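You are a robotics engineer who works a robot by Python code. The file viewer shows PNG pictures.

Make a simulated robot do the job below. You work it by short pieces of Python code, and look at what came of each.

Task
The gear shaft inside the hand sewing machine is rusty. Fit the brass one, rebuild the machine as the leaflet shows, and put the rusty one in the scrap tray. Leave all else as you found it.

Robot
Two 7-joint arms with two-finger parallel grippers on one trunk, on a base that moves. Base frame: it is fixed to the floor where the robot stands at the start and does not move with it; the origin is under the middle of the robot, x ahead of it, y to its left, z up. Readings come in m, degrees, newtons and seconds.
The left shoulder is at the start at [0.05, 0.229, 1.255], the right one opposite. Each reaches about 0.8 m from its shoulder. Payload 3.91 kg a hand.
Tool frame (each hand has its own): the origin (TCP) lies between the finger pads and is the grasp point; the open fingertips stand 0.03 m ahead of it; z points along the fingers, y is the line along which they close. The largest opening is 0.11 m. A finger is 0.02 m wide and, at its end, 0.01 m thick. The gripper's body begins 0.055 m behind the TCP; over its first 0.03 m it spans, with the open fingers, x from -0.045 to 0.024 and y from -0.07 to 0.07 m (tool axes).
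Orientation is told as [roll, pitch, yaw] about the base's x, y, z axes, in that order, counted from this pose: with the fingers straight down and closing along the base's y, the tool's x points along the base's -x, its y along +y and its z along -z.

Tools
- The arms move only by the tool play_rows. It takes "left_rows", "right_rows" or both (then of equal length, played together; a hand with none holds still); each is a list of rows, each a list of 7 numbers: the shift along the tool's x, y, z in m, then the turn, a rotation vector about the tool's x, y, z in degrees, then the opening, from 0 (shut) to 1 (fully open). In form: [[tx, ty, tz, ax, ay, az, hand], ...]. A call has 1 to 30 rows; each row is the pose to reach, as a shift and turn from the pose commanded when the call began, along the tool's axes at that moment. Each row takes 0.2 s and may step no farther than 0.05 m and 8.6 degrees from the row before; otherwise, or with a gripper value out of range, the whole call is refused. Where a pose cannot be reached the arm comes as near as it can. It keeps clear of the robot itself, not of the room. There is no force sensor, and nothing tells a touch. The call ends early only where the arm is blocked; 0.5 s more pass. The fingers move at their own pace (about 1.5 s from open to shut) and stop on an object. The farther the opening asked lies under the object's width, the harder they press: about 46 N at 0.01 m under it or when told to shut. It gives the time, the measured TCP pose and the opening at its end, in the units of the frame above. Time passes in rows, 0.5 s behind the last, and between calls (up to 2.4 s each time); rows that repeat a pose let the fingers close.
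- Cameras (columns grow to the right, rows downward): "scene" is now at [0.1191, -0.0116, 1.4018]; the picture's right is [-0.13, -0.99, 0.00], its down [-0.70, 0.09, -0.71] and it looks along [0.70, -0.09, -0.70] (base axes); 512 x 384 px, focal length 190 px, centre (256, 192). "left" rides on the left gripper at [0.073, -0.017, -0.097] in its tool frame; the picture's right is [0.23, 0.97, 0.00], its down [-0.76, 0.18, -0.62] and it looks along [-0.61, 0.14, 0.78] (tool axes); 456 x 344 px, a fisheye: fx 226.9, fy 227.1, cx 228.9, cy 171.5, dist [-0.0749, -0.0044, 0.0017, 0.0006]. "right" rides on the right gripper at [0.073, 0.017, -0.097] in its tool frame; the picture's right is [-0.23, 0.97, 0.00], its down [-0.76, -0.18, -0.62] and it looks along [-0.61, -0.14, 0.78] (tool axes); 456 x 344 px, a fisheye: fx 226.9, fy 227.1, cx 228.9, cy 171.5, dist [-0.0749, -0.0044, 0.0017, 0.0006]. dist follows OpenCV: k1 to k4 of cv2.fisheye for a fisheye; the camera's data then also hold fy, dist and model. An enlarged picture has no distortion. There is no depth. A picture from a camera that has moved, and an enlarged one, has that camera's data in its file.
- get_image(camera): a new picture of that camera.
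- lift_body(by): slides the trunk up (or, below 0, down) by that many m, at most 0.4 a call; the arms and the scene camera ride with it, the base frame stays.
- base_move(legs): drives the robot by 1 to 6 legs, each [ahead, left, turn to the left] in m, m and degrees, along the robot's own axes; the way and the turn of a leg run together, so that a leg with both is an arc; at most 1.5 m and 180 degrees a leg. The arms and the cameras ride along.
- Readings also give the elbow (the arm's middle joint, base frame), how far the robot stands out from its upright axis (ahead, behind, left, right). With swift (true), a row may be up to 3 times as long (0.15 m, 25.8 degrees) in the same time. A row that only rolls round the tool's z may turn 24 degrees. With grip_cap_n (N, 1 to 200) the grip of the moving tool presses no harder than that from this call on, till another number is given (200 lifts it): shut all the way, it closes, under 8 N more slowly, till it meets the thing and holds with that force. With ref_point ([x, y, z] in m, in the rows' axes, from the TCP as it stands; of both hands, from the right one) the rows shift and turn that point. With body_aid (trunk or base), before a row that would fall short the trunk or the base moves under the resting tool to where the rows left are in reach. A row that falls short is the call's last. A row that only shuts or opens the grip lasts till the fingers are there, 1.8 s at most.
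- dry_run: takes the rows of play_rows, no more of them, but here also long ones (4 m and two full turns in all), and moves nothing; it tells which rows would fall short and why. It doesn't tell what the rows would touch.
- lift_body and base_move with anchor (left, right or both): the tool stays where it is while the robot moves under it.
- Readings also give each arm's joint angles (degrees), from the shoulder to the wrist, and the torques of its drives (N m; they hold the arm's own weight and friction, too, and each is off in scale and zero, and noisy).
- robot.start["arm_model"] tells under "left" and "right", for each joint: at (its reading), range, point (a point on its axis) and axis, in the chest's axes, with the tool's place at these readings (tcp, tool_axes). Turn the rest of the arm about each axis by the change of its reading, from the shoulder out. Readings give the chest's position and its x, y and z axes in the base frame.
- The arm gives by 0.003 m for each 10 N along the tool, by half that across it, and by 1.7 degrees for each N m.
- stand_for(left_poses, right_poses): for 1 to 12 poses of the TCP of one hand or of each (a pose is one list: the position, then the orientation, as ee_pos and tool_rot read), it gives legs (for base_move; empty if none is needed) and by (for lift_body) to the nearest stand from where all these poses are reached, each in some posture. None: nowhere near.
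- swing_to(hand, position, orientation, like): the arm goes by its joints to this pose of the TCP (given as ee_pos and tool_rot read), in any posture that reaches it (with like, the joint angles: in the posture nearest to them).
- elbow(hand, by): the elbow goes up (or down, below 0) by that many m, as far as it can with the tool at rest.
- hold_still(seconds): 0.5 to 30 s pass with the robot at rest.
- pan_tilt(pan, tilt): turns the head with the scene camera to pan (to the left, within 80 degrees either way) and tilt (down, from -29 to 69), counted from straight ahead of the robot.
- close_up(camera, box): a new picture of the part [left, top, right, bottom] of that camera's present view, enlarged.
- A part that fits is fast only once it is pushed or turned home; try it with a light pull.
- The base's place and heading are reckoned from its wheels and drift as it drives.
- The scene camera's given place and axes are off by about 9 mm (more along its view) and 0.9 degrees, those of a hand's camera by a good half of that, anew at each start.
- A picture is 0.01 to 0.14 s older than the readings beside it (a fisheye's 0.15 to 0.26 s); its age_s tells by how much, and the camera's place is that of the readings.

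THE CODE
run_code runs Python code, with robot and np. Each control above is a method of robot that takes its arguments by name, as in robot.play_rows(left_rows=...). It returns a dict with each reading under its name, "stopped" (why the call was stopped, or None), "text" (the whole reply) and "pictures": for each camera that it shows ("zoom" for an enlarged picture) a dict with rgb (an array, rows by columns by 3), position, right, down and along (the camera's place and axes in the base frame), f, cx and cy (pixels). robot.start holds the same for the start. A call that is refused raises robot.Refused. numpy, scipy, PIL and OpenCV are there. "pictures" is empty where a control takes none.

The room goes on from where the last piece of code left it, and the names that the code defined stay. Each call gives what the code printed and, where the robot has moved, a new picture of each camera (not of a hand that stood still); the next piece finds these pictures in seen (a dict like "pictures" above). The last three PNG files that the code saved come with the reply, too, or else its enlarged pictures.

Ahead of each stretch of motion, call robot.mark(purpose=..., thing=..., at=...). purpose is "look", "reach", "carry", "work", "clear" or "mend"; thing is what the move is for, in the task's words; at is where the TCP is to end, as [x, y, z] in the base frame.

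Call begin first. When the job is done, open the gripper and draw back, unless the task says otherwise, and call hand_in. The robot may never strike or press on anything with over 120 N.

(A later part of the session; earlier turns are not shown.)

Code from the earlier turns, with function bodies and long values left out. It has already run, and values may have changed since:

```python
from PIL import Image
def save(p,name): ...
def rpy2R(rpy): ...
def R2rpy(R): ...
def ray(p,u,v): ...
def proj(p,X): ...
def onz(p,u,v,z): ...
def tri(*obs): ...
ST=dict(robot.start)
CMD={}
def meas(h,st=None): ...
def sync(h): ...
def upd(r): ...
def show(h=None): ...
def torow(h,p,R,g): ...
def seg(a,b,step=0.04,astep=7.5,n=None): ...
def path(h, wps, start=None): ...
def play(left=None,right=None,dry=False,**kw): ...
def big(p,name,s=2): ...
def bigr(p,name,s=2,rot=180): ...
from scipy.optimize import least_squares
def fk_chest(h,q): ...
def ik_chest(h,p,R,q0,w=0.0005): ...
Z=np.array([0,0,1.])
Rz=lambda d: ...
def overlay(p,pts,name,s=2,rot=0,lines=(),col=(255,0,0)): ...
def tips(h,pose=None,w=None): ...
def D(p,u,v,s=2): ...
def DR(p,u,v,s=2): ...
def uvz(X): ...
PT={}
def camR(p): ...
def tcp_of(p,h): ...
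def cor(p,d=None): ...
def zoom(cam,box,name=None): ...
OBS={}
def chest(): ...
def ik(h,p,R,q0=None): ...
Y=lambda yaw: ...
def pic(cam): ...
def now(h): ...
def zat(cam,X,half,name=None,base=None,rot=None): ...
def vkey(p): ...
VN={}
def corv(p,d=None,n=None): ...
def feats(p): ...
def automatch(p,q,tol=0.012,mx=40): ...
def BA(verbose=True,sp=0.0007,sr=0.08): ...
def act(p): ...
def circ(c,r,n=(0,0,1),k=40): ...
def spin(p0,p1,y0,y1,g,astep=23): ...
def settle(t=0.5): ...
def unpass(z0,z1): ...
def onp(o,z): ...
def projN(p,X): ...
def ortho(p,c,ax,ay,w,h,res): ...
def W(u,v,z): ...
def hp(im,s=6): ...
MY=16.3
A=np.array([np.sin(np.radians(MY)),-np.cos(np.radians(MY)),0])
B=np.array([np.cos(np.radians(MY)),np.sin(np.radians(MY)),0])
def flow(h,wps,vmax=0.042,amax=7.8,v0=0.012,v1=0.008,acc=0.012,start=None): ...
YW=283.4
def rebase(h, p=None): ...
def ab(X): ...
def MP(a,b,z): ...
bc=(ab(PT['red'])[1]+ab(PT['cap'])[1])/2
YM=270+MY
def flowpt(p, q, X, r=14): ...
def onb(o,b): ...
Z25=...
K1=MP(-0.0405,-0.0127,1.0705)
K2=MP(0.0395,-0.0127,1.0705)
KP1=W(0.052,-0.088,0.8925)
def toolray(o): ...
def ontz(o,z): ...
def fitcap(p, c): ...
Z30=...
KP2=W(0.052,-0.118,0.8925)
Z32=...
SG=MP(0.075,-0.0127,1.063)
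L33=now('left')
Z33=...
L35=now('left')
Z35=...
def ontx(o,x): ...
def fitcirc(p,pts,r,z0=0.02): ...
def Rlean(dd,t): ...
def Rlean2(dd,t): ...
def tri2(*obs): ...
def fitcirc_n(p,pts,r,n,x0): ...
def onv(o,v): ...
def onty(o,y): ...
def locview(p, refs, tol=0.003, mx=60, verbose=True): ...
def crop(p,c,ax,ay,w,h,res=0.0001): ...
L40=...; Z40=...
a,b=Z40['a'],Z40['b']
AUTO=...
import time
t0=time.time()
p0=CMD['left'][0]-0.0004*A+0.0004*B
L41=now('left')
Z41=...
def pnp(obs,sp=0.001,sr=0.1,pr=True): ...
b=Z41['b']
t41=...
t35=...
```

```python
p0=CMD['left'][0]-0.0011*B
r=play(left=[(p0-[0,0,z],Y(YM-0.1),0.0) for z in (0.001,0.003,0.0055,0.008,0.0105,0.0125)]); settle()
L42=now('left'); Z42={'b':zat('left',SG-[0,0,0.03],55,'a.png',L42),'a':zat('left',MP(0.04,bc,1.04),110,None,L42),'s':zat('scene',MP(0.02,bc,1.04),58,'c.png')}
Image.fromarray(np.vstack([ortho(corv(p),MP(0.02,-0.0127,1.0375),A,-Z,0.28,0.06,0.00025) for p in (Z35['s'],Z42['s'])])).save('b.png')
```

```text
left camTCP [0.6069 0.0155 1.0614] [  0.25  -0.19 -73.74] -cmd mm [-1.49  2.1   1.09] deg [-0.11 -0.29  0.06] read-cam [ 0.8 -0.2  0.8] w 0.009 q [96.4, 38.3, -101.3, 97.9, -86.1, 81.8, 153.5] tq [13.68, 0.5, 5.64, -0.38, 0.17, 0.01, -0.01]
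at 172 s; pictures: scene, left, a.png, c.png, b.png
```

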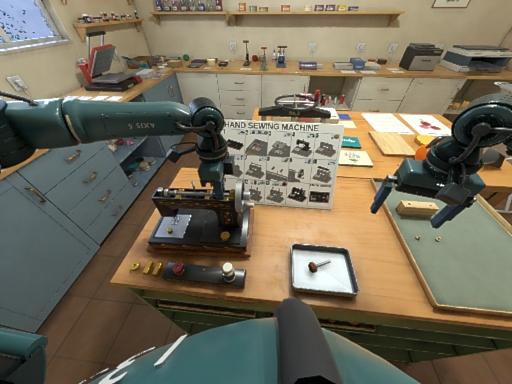

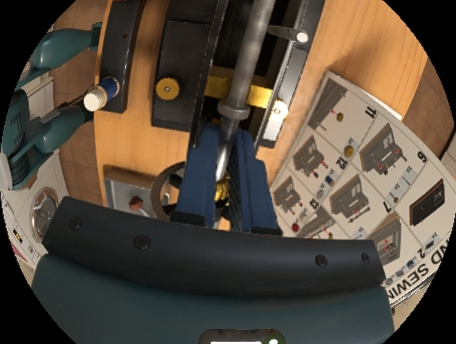

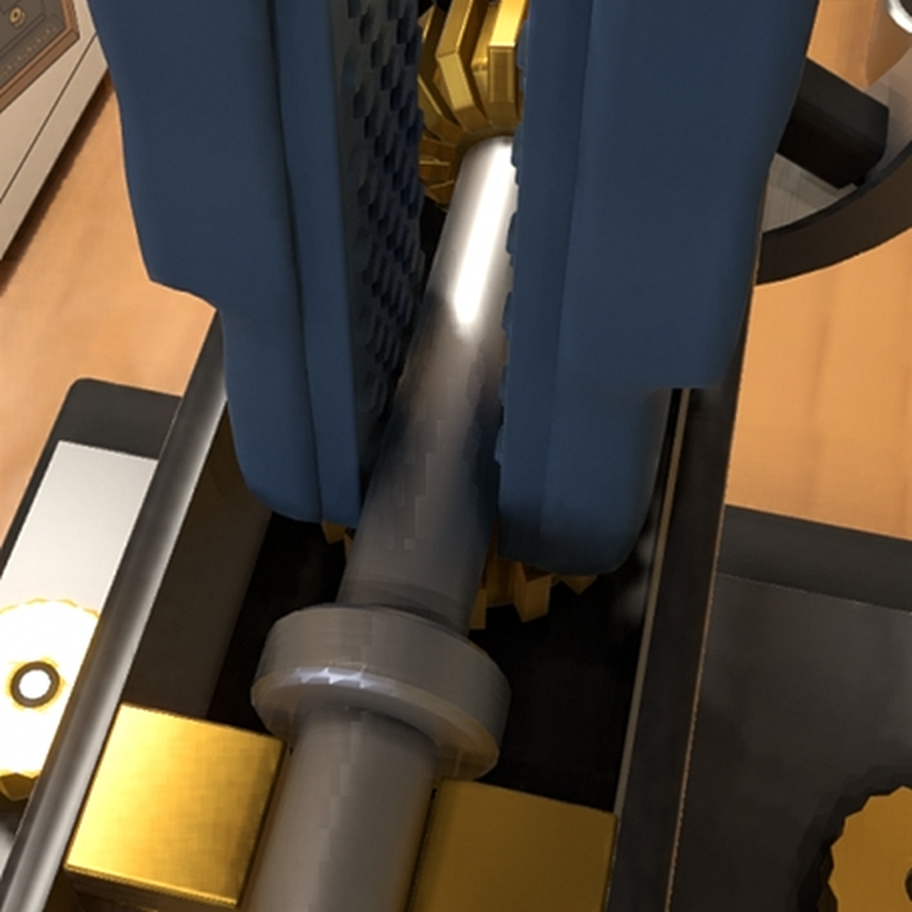

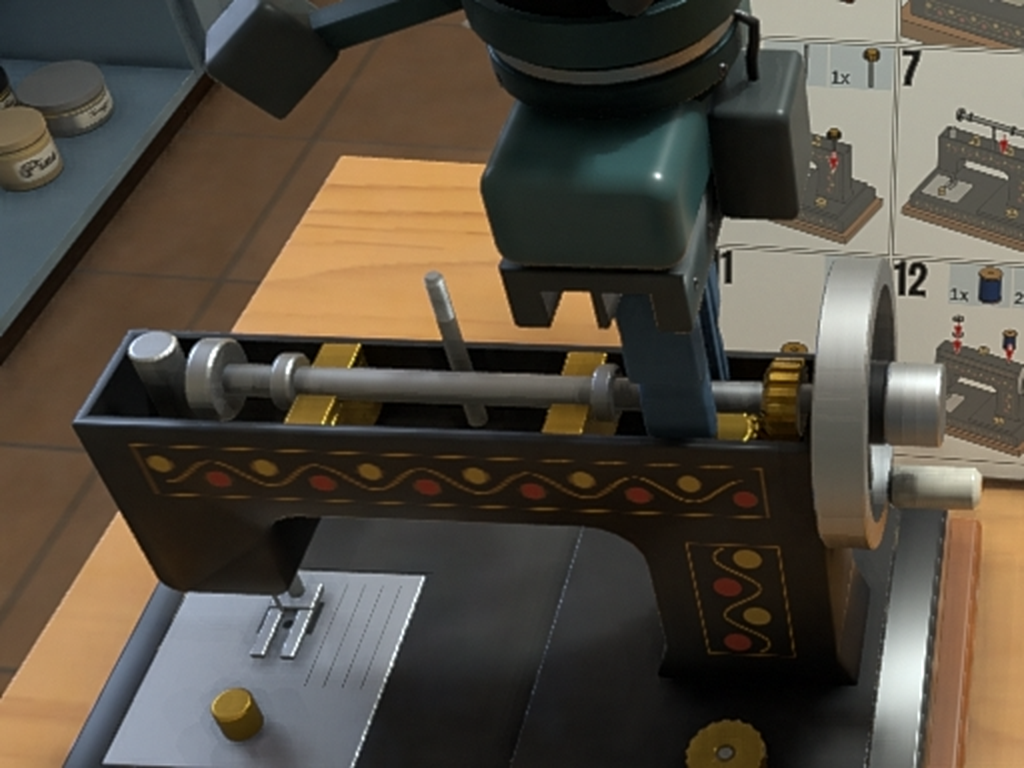

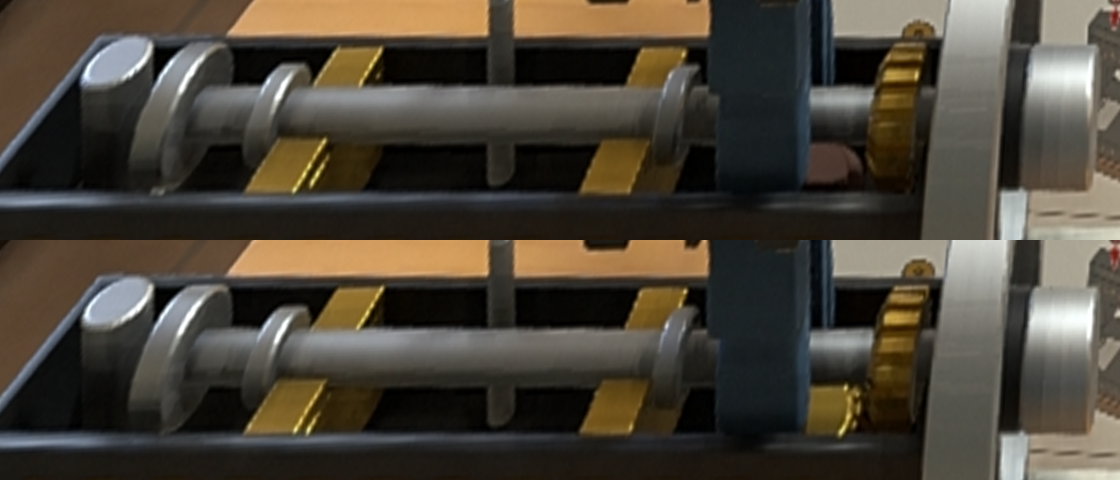

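```python
p0=CMD['left'][0]
robot.mark(purpose='work',thing='main shaft',at=list(map(float,p0-[0,0,0.0025])))
r=play(left=[(p0-[0,0,0.0025],Y(YM-0.1),0.0)]); print(ST['left_joint torques'],ST['left_ee_pos'])
robot.mark(purpose='clear',thing='main shaft',at=list(map(float,p0+[0,0,0.04])))
p1=p0+[0,0,0.0012]
r=play(left=[(p1,Y(YM-0.1),0.0),(p1,Y(YM-0.1),0.116)]); print(ST['left_gripper_width'])
robot.mark(purpose='reach',thing='right bearing cap',at=list(map(float,KP2)))
P=flow('left',[dict(p=p1+[0,0,0.022]),dict(p=MP(0.06,-0.05,1.115),g=0.2),dict(p=W(0.075,-0.18,1.06),R=Y(YW),g=0.44),dict(p=KP2+[0,0,0.07]),dict(p=KP2)],v0=0.007,v1=0.004,acc=0.011)
r=play(left=P); settle()
L43=now('left'); Z43={'b':zat('left',KP2-[0,0,0.025],50,'b.png',L43),'m':zat('scene',MP(0.02,bc,1.04),58,'a.png')}
Image.fromarray(np.vstack([ortho(corv(p),MP(0.02,-0.0127,1.0375),A,-Z,0.28,0.06,0.00025) for p in (Z32['m'],Z43['m'])])).save('c.png')
```

```text
[11.68, -0.26, 4.4, -0.55, -0.05, -0.17, 0.01] [0.6077, 0.0152, 1.0622]
0.0131
left camTCP [0.4233 0.1499 0.8911] [ -0.11   0.21 -76.51] -cmd mm [ 0.33  0.68 -1.41] deg [0.18 0.16 0.09] read-cam [0.2 0.7 1. ] w 0.0491 q [77.3, 73.7, -114.8, 118.9, -113.4, 60.4, 144.2] tq [8.03, 2.85, 4.09, 1.5, 0.02, 0.07, 0.01]
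at 177 s; pictures: scene, left, b.png, a.png, c.png
```

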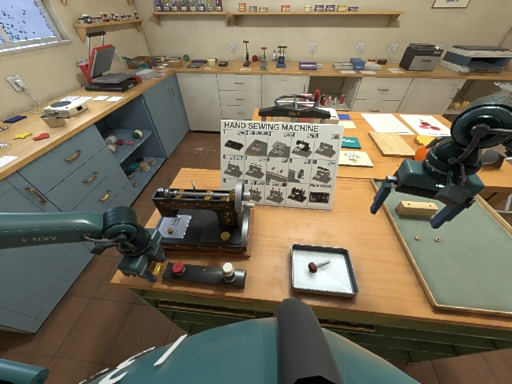

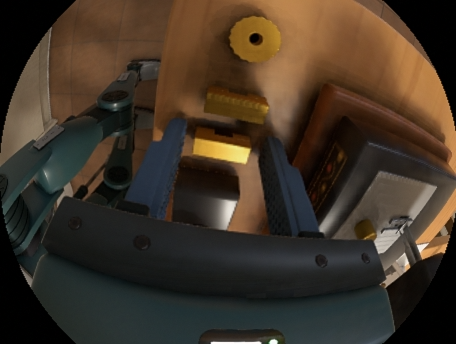

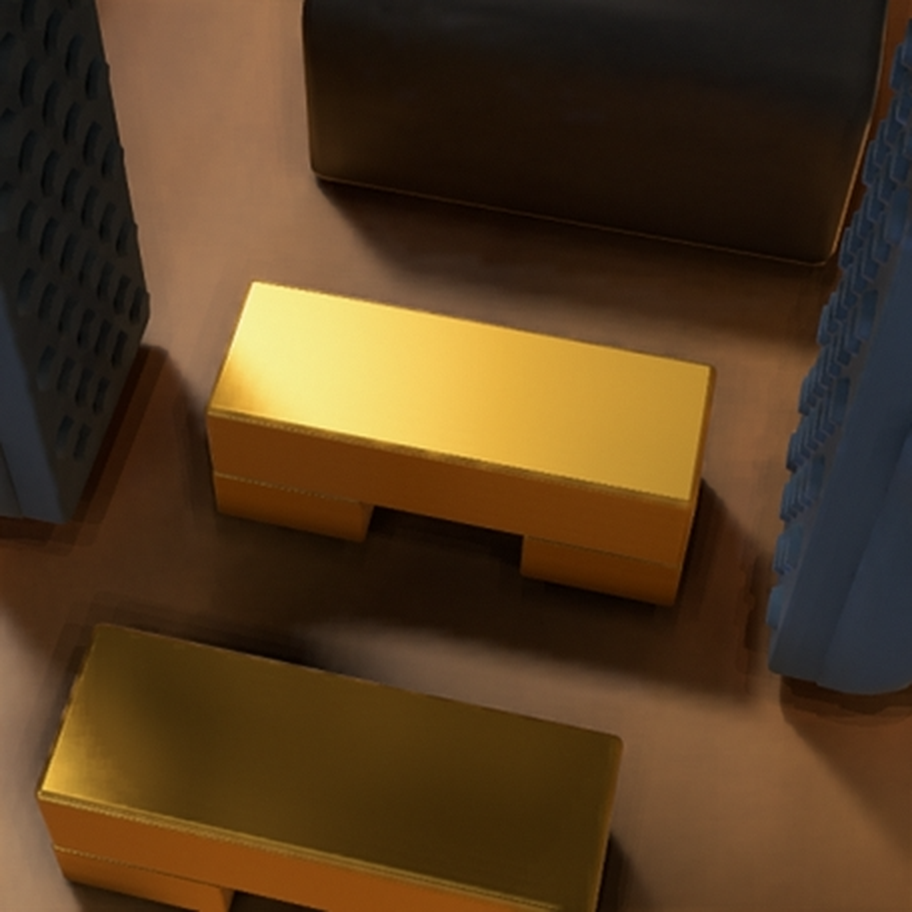

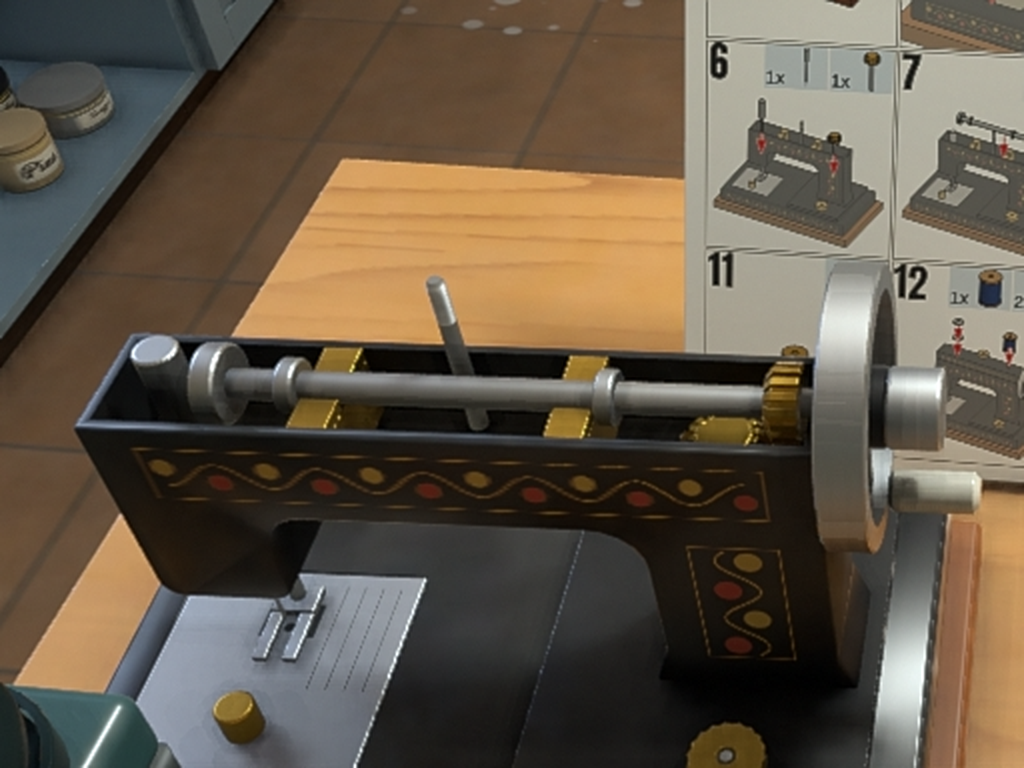

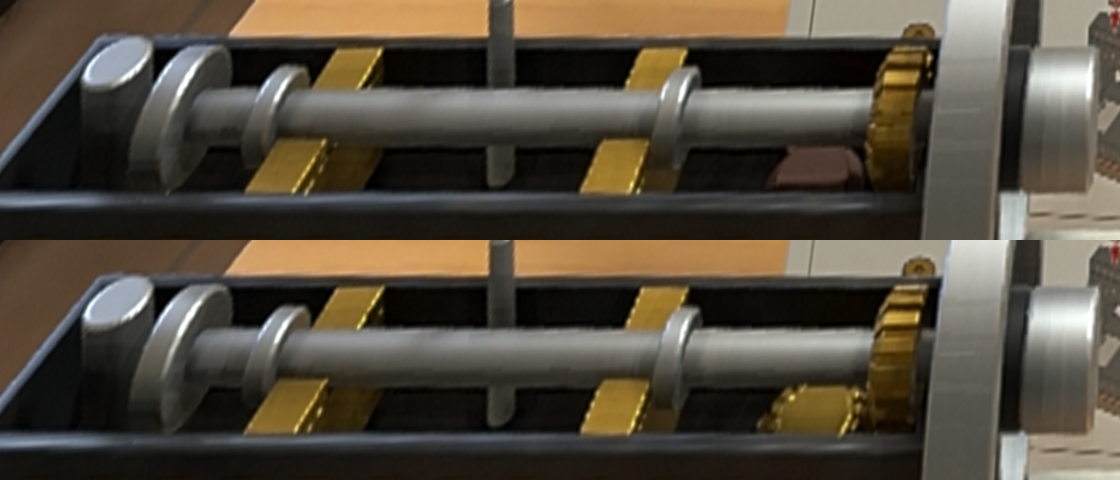

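```python
print(fitcap(Z43['b'],[(252,282),(714,365),(693,502),(207,408)]))
print('ref seated',fitcap(Z30['b'],[(232,267),(681,349),(660,484),(187,394)]))
pz=KP2+[0,0,0.001]
r=play(left=[(pz,Y(YW),0.44),(pz,Y(YW),0.0)],grip_cap_n=25); print(ST['left_gripper_width'])
if 0.03<ST['left_gripper_width']<0.036:
    robot.mark(purpose='carry',thing='right bearing cap',at=list(map(float,K2)))
    P=flow('left',[dict(p=pz+[0,0,0.07]),dict(p=W(0.06,-0.15,1.05),R=Y(YM)),dict(p=MP(0.025,-0.08,1.115)),dict(p=K2+[0,0,0.04]),dict(p=K2+[0,0,0.012])],v0=0.008,v1=0.004,acc=0.011)
    r=play(left=P); settle()
    L44=now('left'); Z44={'b':zat('left',K2-[0,0,0.025],50,'a.png',L44),'a':zat('left',MP(0.01,bc,1.04),110,'b.png',L44),'s':zat('scene',K2-[0,0,0.02],32,'c.png')}
```

```text
(array([-1.3843, -1.3625, 19.2858, -0.4059]), np.float64(0.11656622342282562))
ref seated (array([-3.1327,  0.1997, 21.5989, -0.4283]), np.float64(0.07602384654932168))
0.0334
left camTCP [0.5978 0.0518 1.0812] [ -0.03  -0.01 -73.81] -cmd mm [ 0.02  2.56 -1.29] deg [-0.02  0.02 -0.11] read-cam [ 1.2 -1.2 -0. ] w 0.0334 q [97.8, 44.2, -99.6, 99.6, -85.1, 85.0, 149.3] tq [13.1, 0.03, 5.75, -0.89, -0.05, 0.02, 0.03]
at 182 s; pictures: scene, left, a.png, b.png, c.png
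```

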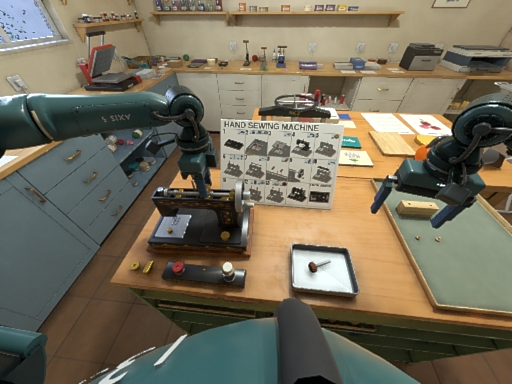

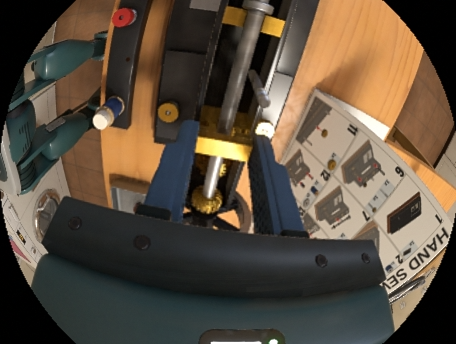

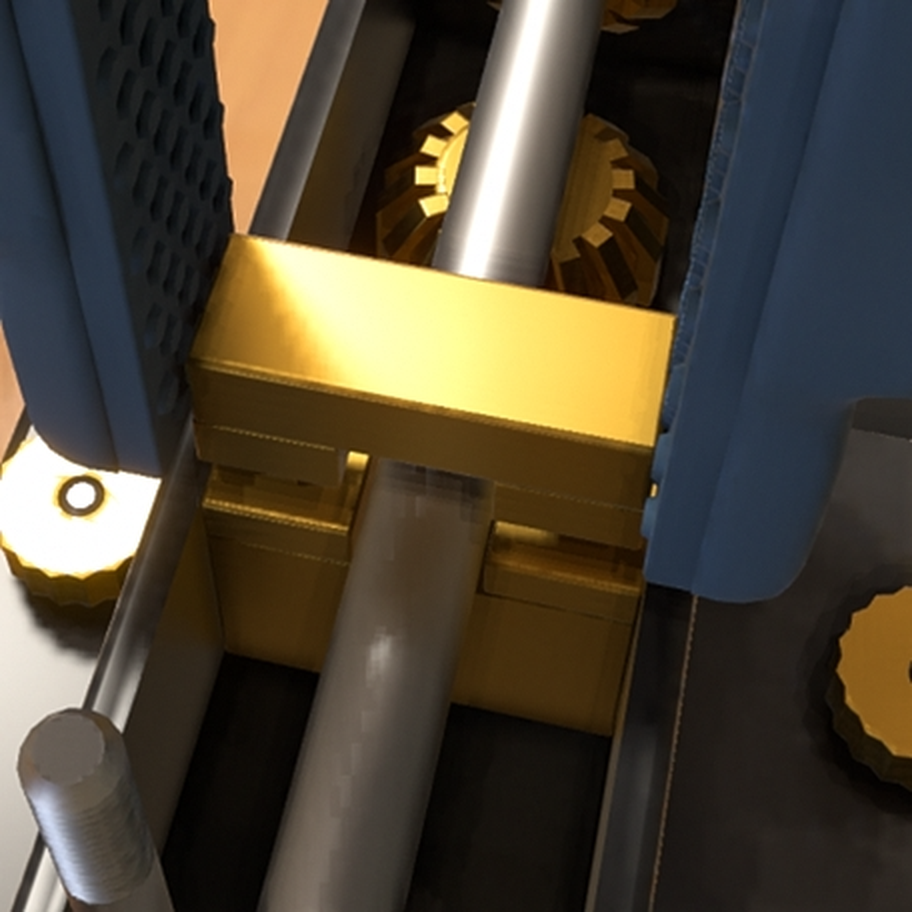

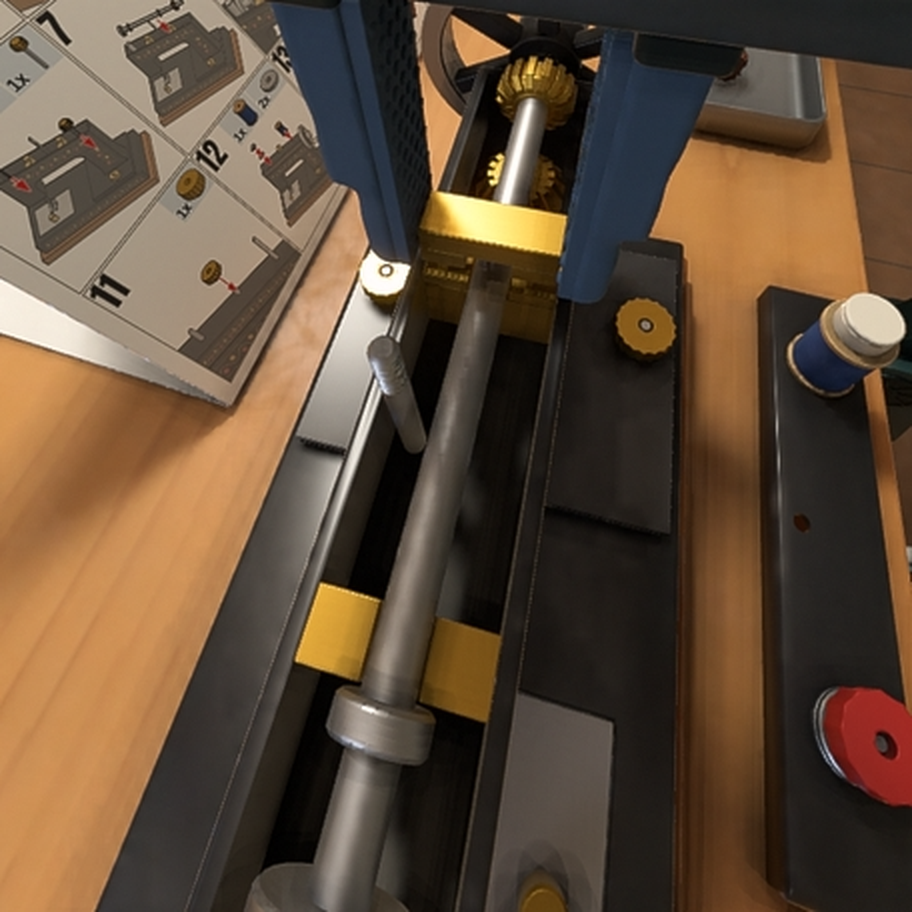

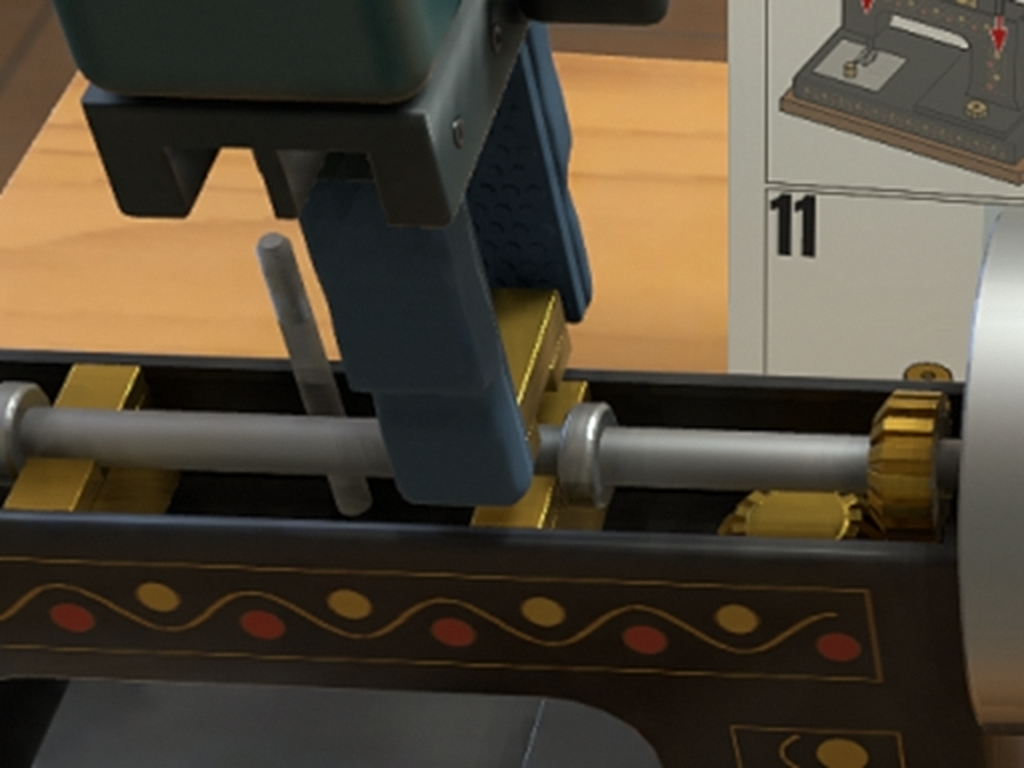

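```python
b=Z44['b']
t44=pnp([(k,DR(b,*uv)) for k,uv in dict(nut=(63,743),bnut2=(81,494),s2BL=(201,502),s2fL=(487,559)).items()]+[('bnut',DR(Z44['a'],645,325)),('np3',DR(Z44['a'],615,721))][:1])
def capworld(p,c,t):
    x,e=fitcap(p,c); X=t[0]+t[1]@(x[:3]/1000); print('cap',np.round(ab(X)*1000,1),'yaw',round(R2rpy(t[1])[2]-x[3]+90-MY,2),'tool',x,round(e,2)); return X
Xn=capworld(b,[(232,233),(675,316),(654,450),(189,358)],t44)
b=Z30['b']; t30=pnp([(k,DR(b,*uv)) for k,uv in dict(nut=(37,727),bnut2=(66,521),s2BL=(190,496)).items()])
X0=capworld(b,[(232,267),(681,349),(660,484),(187,394)],t30)
print('map',ab(np.mean([PT['c2'+k] for k in('BR','FR','FL','BL')],0)),ab(np.mean([PT['c1'+k] for k in('BR','FR','FL','BL')],0)))
```

```text
pnp TCP [  37.1  -12.6 1081.2] [  0.08  -0.12 -73.74] res [0.8 0.3 2.5 0.7 0.3]
cap [  39.6  -12.4 1058. ] yaw 0.14 tool [-2.3634  0.1619 23.1661 -0.1807] 0.05
pnp TCP [  36.7  -12.8 1072.6] [  0.13  -0.25 -73.89] res [0.6 1.  1. ]
cap [  39.9  -12.6 1051. ] yaw 0.24 tool [-3.1327  0.1997 21.5989 -0.4283] 0.08
map [ 0.0392 -0.0127  1.0518] [-0.0407 -0.0125  1.0524]
at 182 s; pictures: none, as the robot has not moved
```

```python
p0=CMD['left'][0]+0.0002*A-0.0003*B
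r=play(left=[(p0-[0,0,z],Y(YM),0.0) for z in (0.002,0.005,0.008,0.0105,0.012)]); settle()
L45=now('left'); Z45={'b':zat('left',K2-[0,0,0.025],50,'a.png',L45),'s':zat('scene',K2-[0,0,0.02],32,'c.png')}
```

```text
left camTCP [0.5974 0.0507 1.0718] [  0.22  -0.12 -73.85] -cmd mm [-0.15  1.76  1.32] deg [-0.05 -0.24 -0.15] read-cam [-0.9 -1.4  1.5] w 0.0334 q [96.9, 44.1, -99.9, 99.8, -86.0, 84.1, 149.6] tq [11.58, 0.27, 4.35, -0.51, -0.01, -0.05, 0.0]
at 184 s; pictures: scene, left, a.png, c.png
```

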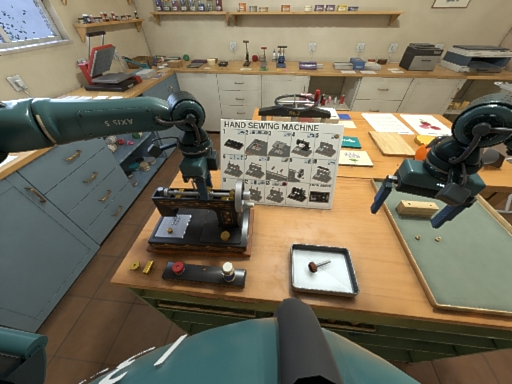

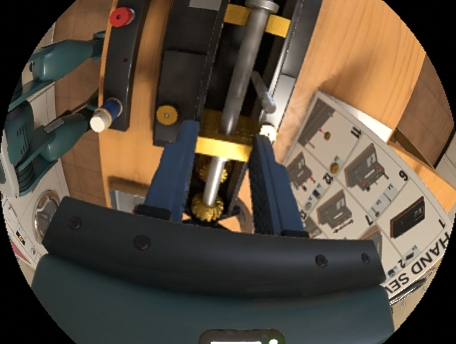

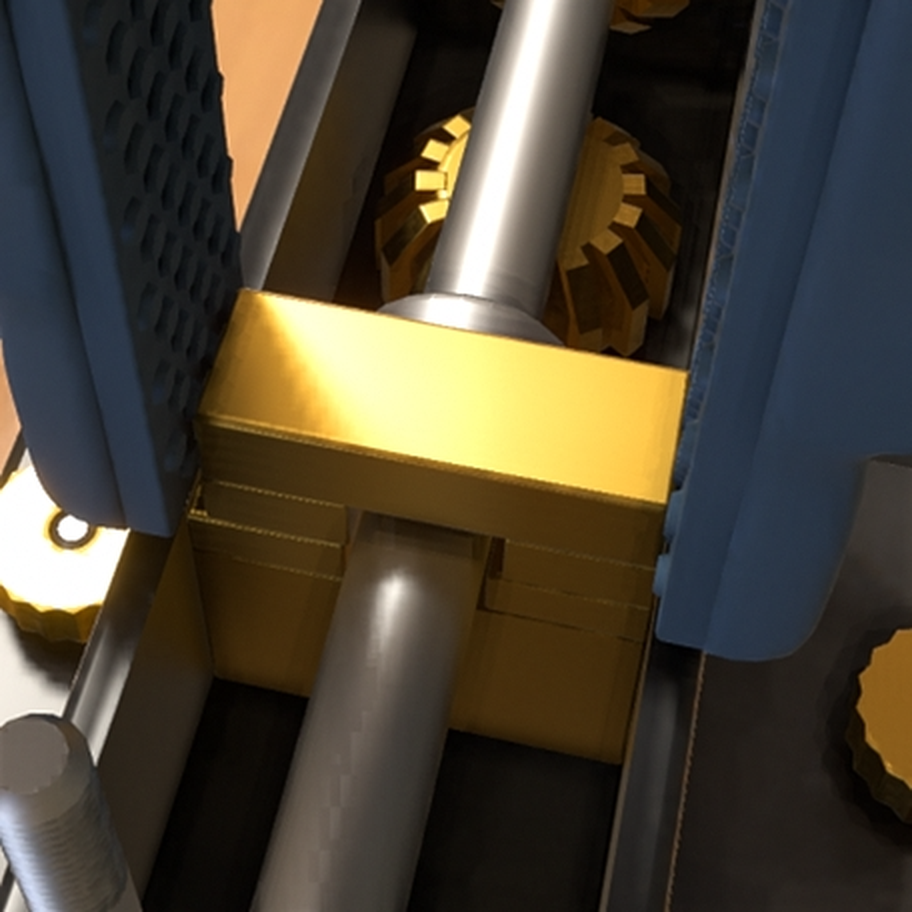

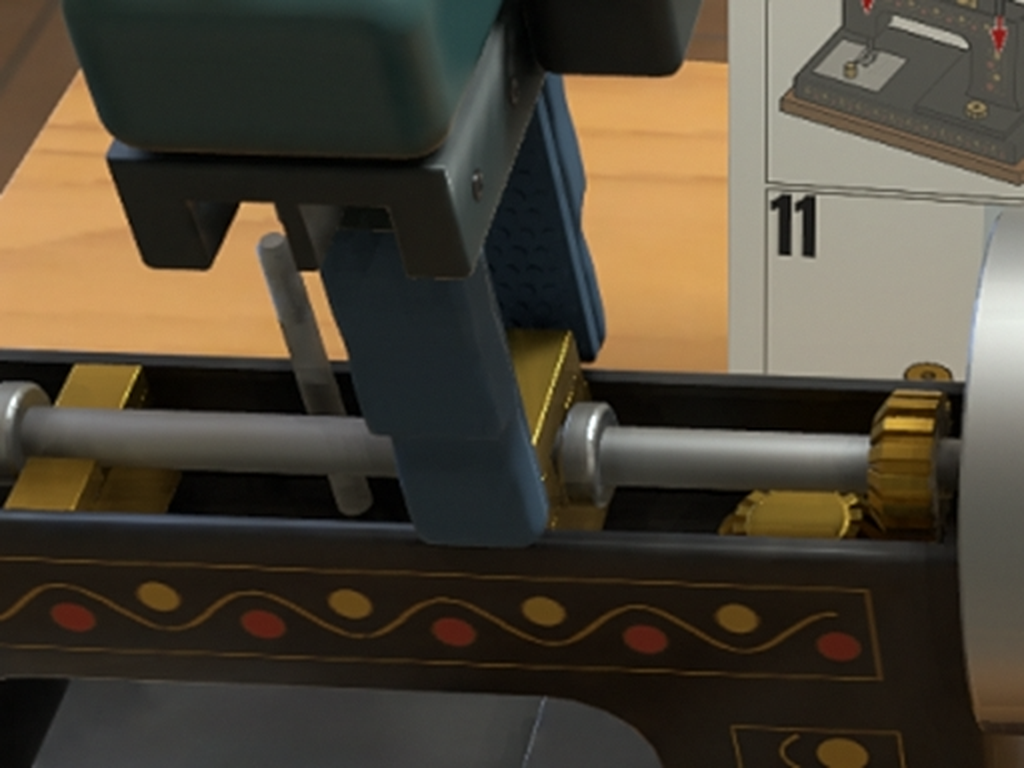

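```python
b=Z45['b']
t45=pnp([(k,DR(b,*uv)) for k,uv in dict(nut=(35,750),bnut2=(70,529),s2BL=(189,513)).items()])
Xn=capworld(b,[(241,288),(688,371),(667,505),(196,414)],t45)
Image.fromarray(np.hstack([ortho(corv(p),MP(0.0336,-0.0127,1.038),-B,-Z,0.05,0.04,0.0001) for p in (Z30['b'],Z45['b'])])).save('a.png')
```

```text
pnp TCP [  37.3  -13.5 1074.2] [  0.05  -0.22 -73.94] res [0.6 0.7 1.2]
cap [  39.8  -13.4 1051.1] yaw 0.09 tool [-2.3754  0.1431 23.0939 -0.3294] 0.04
at 184 s; pictures: a.png
```

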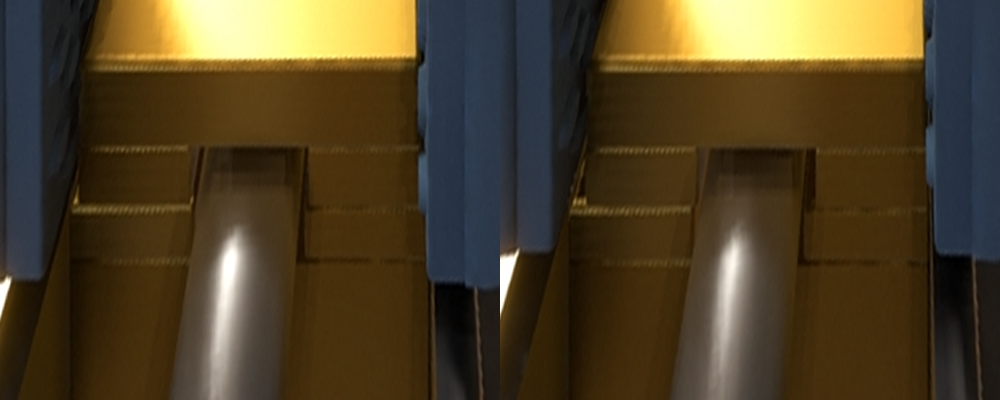

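```python
p0=CMD['left'][0]; p1=p0+0.0011*B+[0,0,0.002]
robot.mark(purpose='clear',thing='right bearing cap',at=list(map(float,p1+[0,0,0.04])))
r=play(left=[(p1,Y(YM),0.0),(p1,Y(YM),0.0),(p1,Y(YM),0.44)]); settle()
L46=now('left'); Z46={'b':zat('left',K2-[0,0,0.025],50,'a.png',L46)}
```

```text
left camTCP [0.5983 0.052  1.0732] [  0.01  -0.03 -73.91] -cmd mm [-0.36  2.76  0.73] deg [-0.02 -0.01 -0.21] read-cam [-0.1 -3.   0.1] w 0.0483 q [96.9, 44.0, -99.9, 99.4, -85.9, 84.1, 149.4] tq [13.48, 0.52, 5.6, -0.56, -0.02, 0.07, 0.02]
at 185 s; pictures: scene, left, a.png
```

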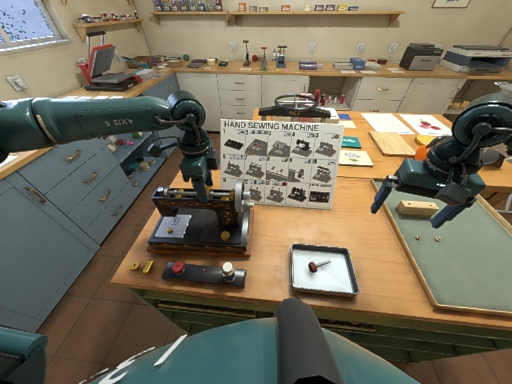

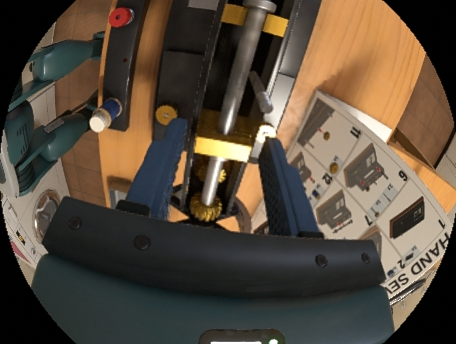

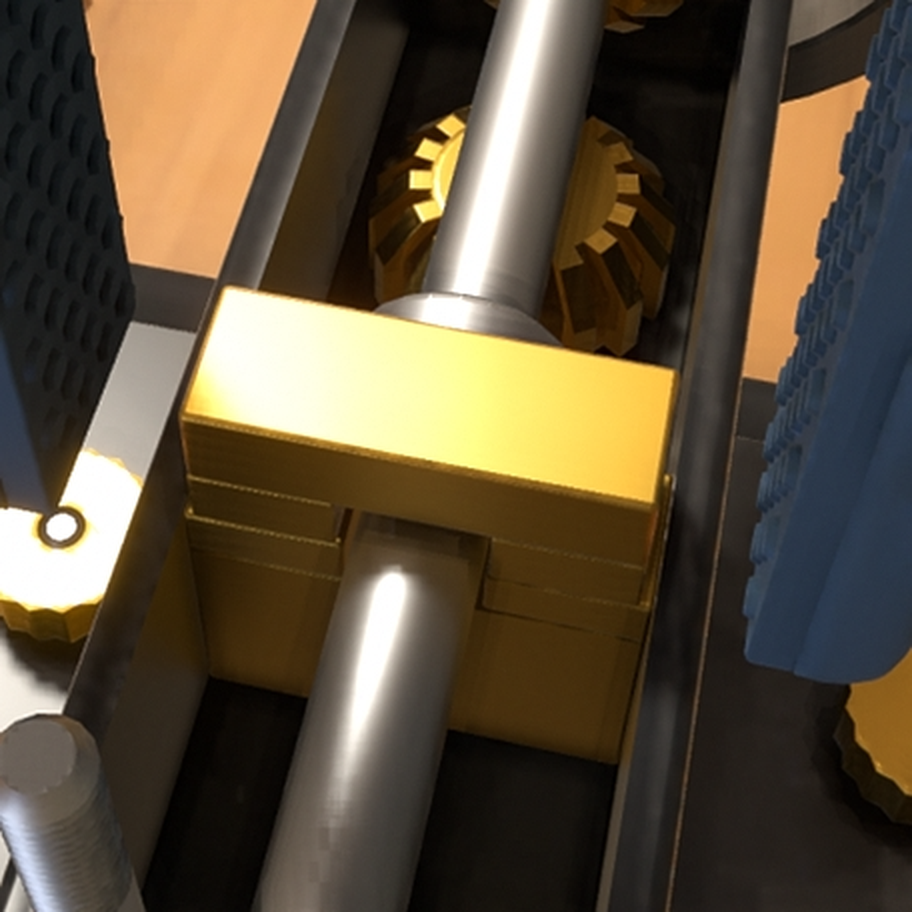

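```python
p1=CMD['left'][0]; pz=KP1+[0,0,0.001]
robot.mark(purpose='reach',thing='left bearing cap',at=list(map(float,pz)))
P=flow('left',[dict(p=p1+[0,0,0.03]),dict(p=MP(0.025,-0.075,1.115)),dict(p=W(0.06,-0.125,1.05),R=Y(YW)),dict(p=pz+[0,0,0.07]),dict(p=pz)],v0=0.009,v1=0.004,acc=0.011)
r=play(left=P+[(pz,Y(YW),0.0)],grip_cap_n=25); print(ST['left_gripper_width'])
if 0.03<ST['left_gripper_width']<0.036:
    robot.mark(purpose='carry',thing='left bearing cap',at=list(map(float,K1)))
    P=flow('left',[dict(p=pz+[0,0,0.07]),dict(p=W(0.06,-0.10,1.05),R=Y(YM)),dict(p=MP(-0.055,-0.08,1.11)),dict(p=K1+[0,0,0.04]),dict(p=K1+[0,0,0.012])],v0=0.008,v1=0.004,acc=0.011)
    r=play(left=P); settle()
    L47=now('left'); Z47={'b':zat('left',K1-[0,0,0.025],50,'a.png',L47),'a':zat('left',MP(-0.04,bc,1.04),110,'b.png',L47),'s':zat('scene',K1-[0,0,0.02],32,'c.png')}
```

```text
0.0334
left camTCP [0.5754 0.128  1.0844] [  0.04  -0.24 -73.67] -cmd mm [0.05 2.04 1.92] deg [-0.22 -0.11  0.03] read-cam [0.1 0.3 0.3] w 0.0 q [98.1, 55.8, -99.8, 100.8, -86.0, 86.0, 139.2] tq [12.52, 0.33, 5.63, -0.48, -0.02, 0.09, 0.04]
at 193 s; pictures: scene, left, a.png, b.png, c.png
```

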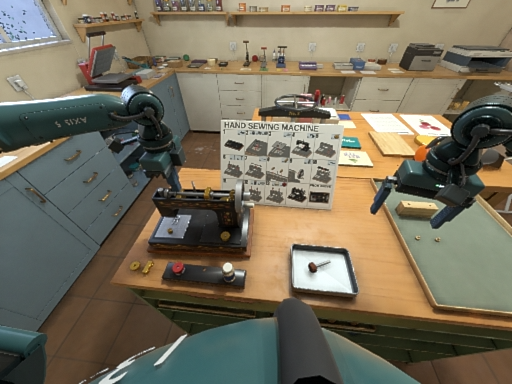

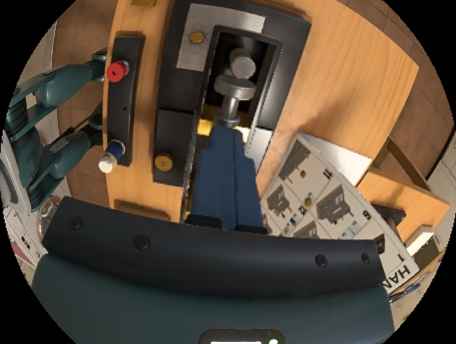

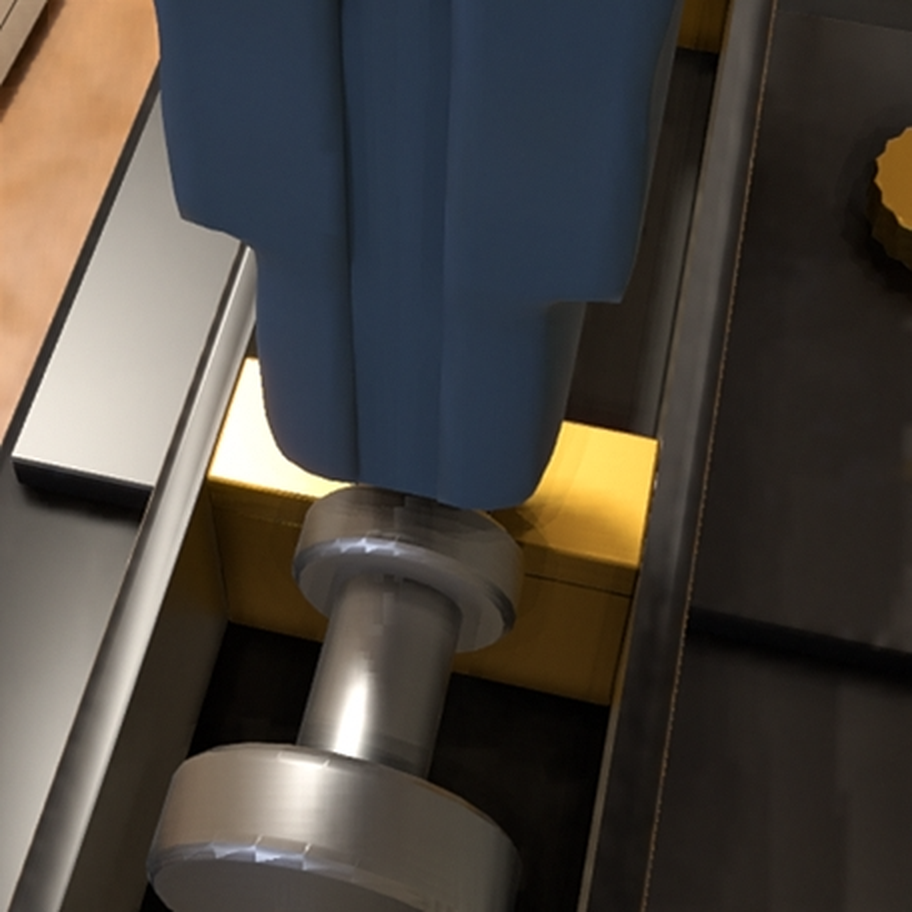

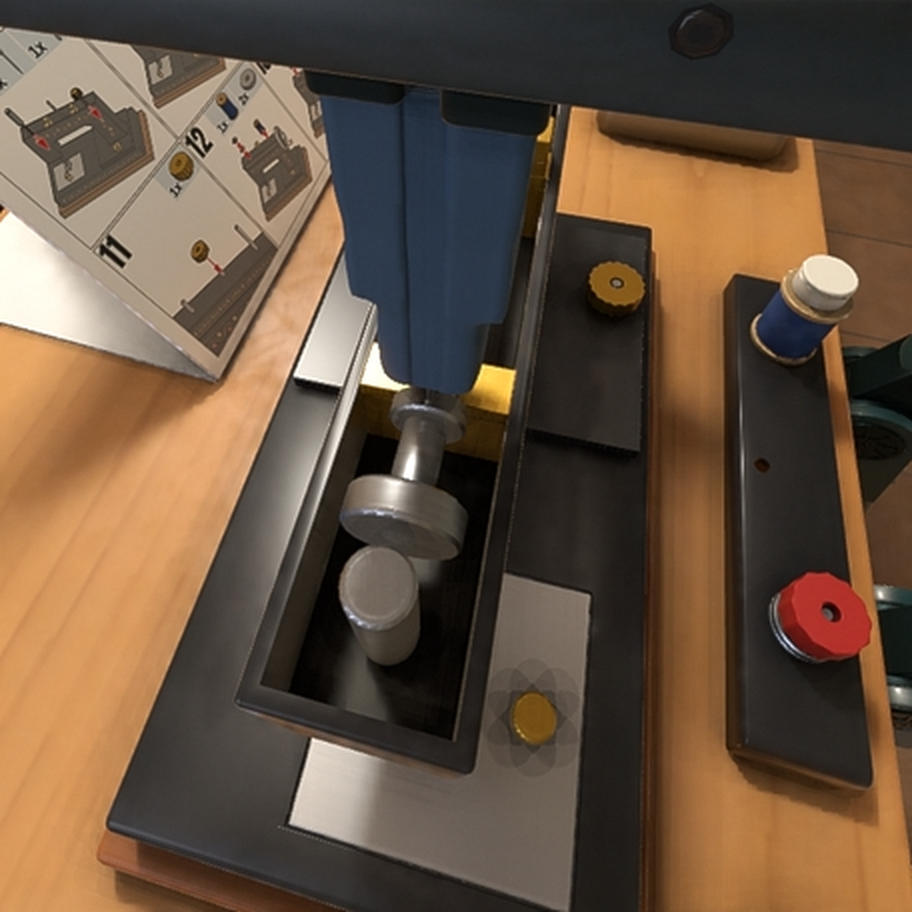

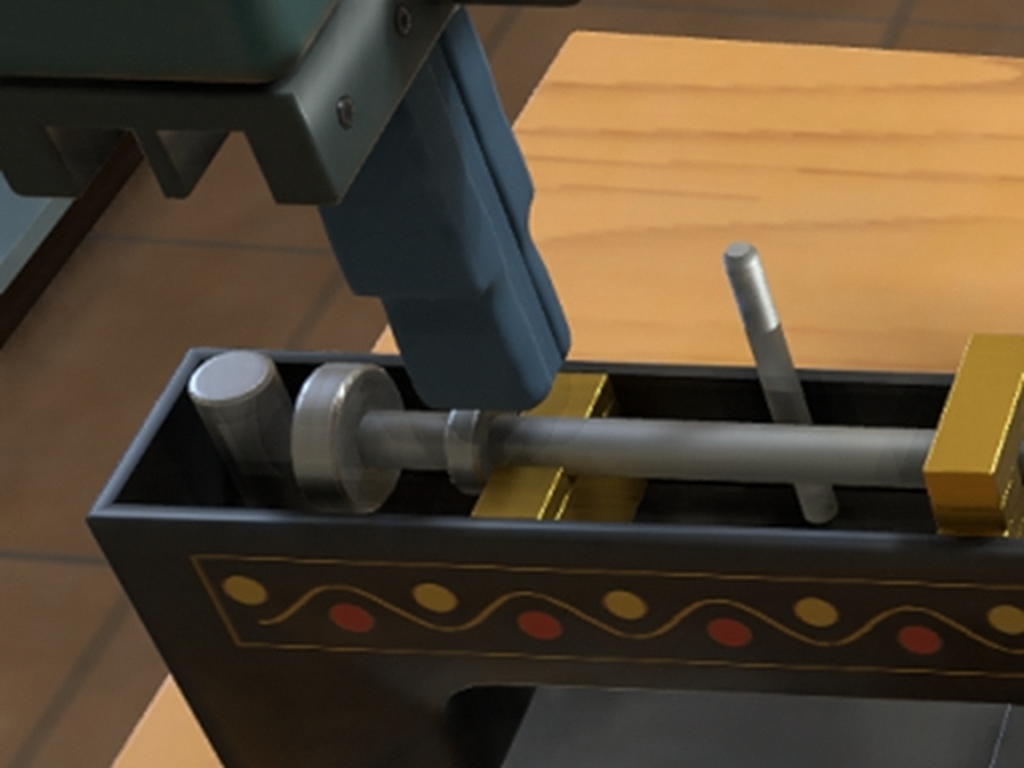

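```python
ZF2={'s':zoom('scene',[118,242,182,290],'a.png'),'l':zoom('left',[110,0,190,60])}
bigr(ZF2['l'],'b.png')
```

```text
at 193 s; pictures: a.png, b.png
```

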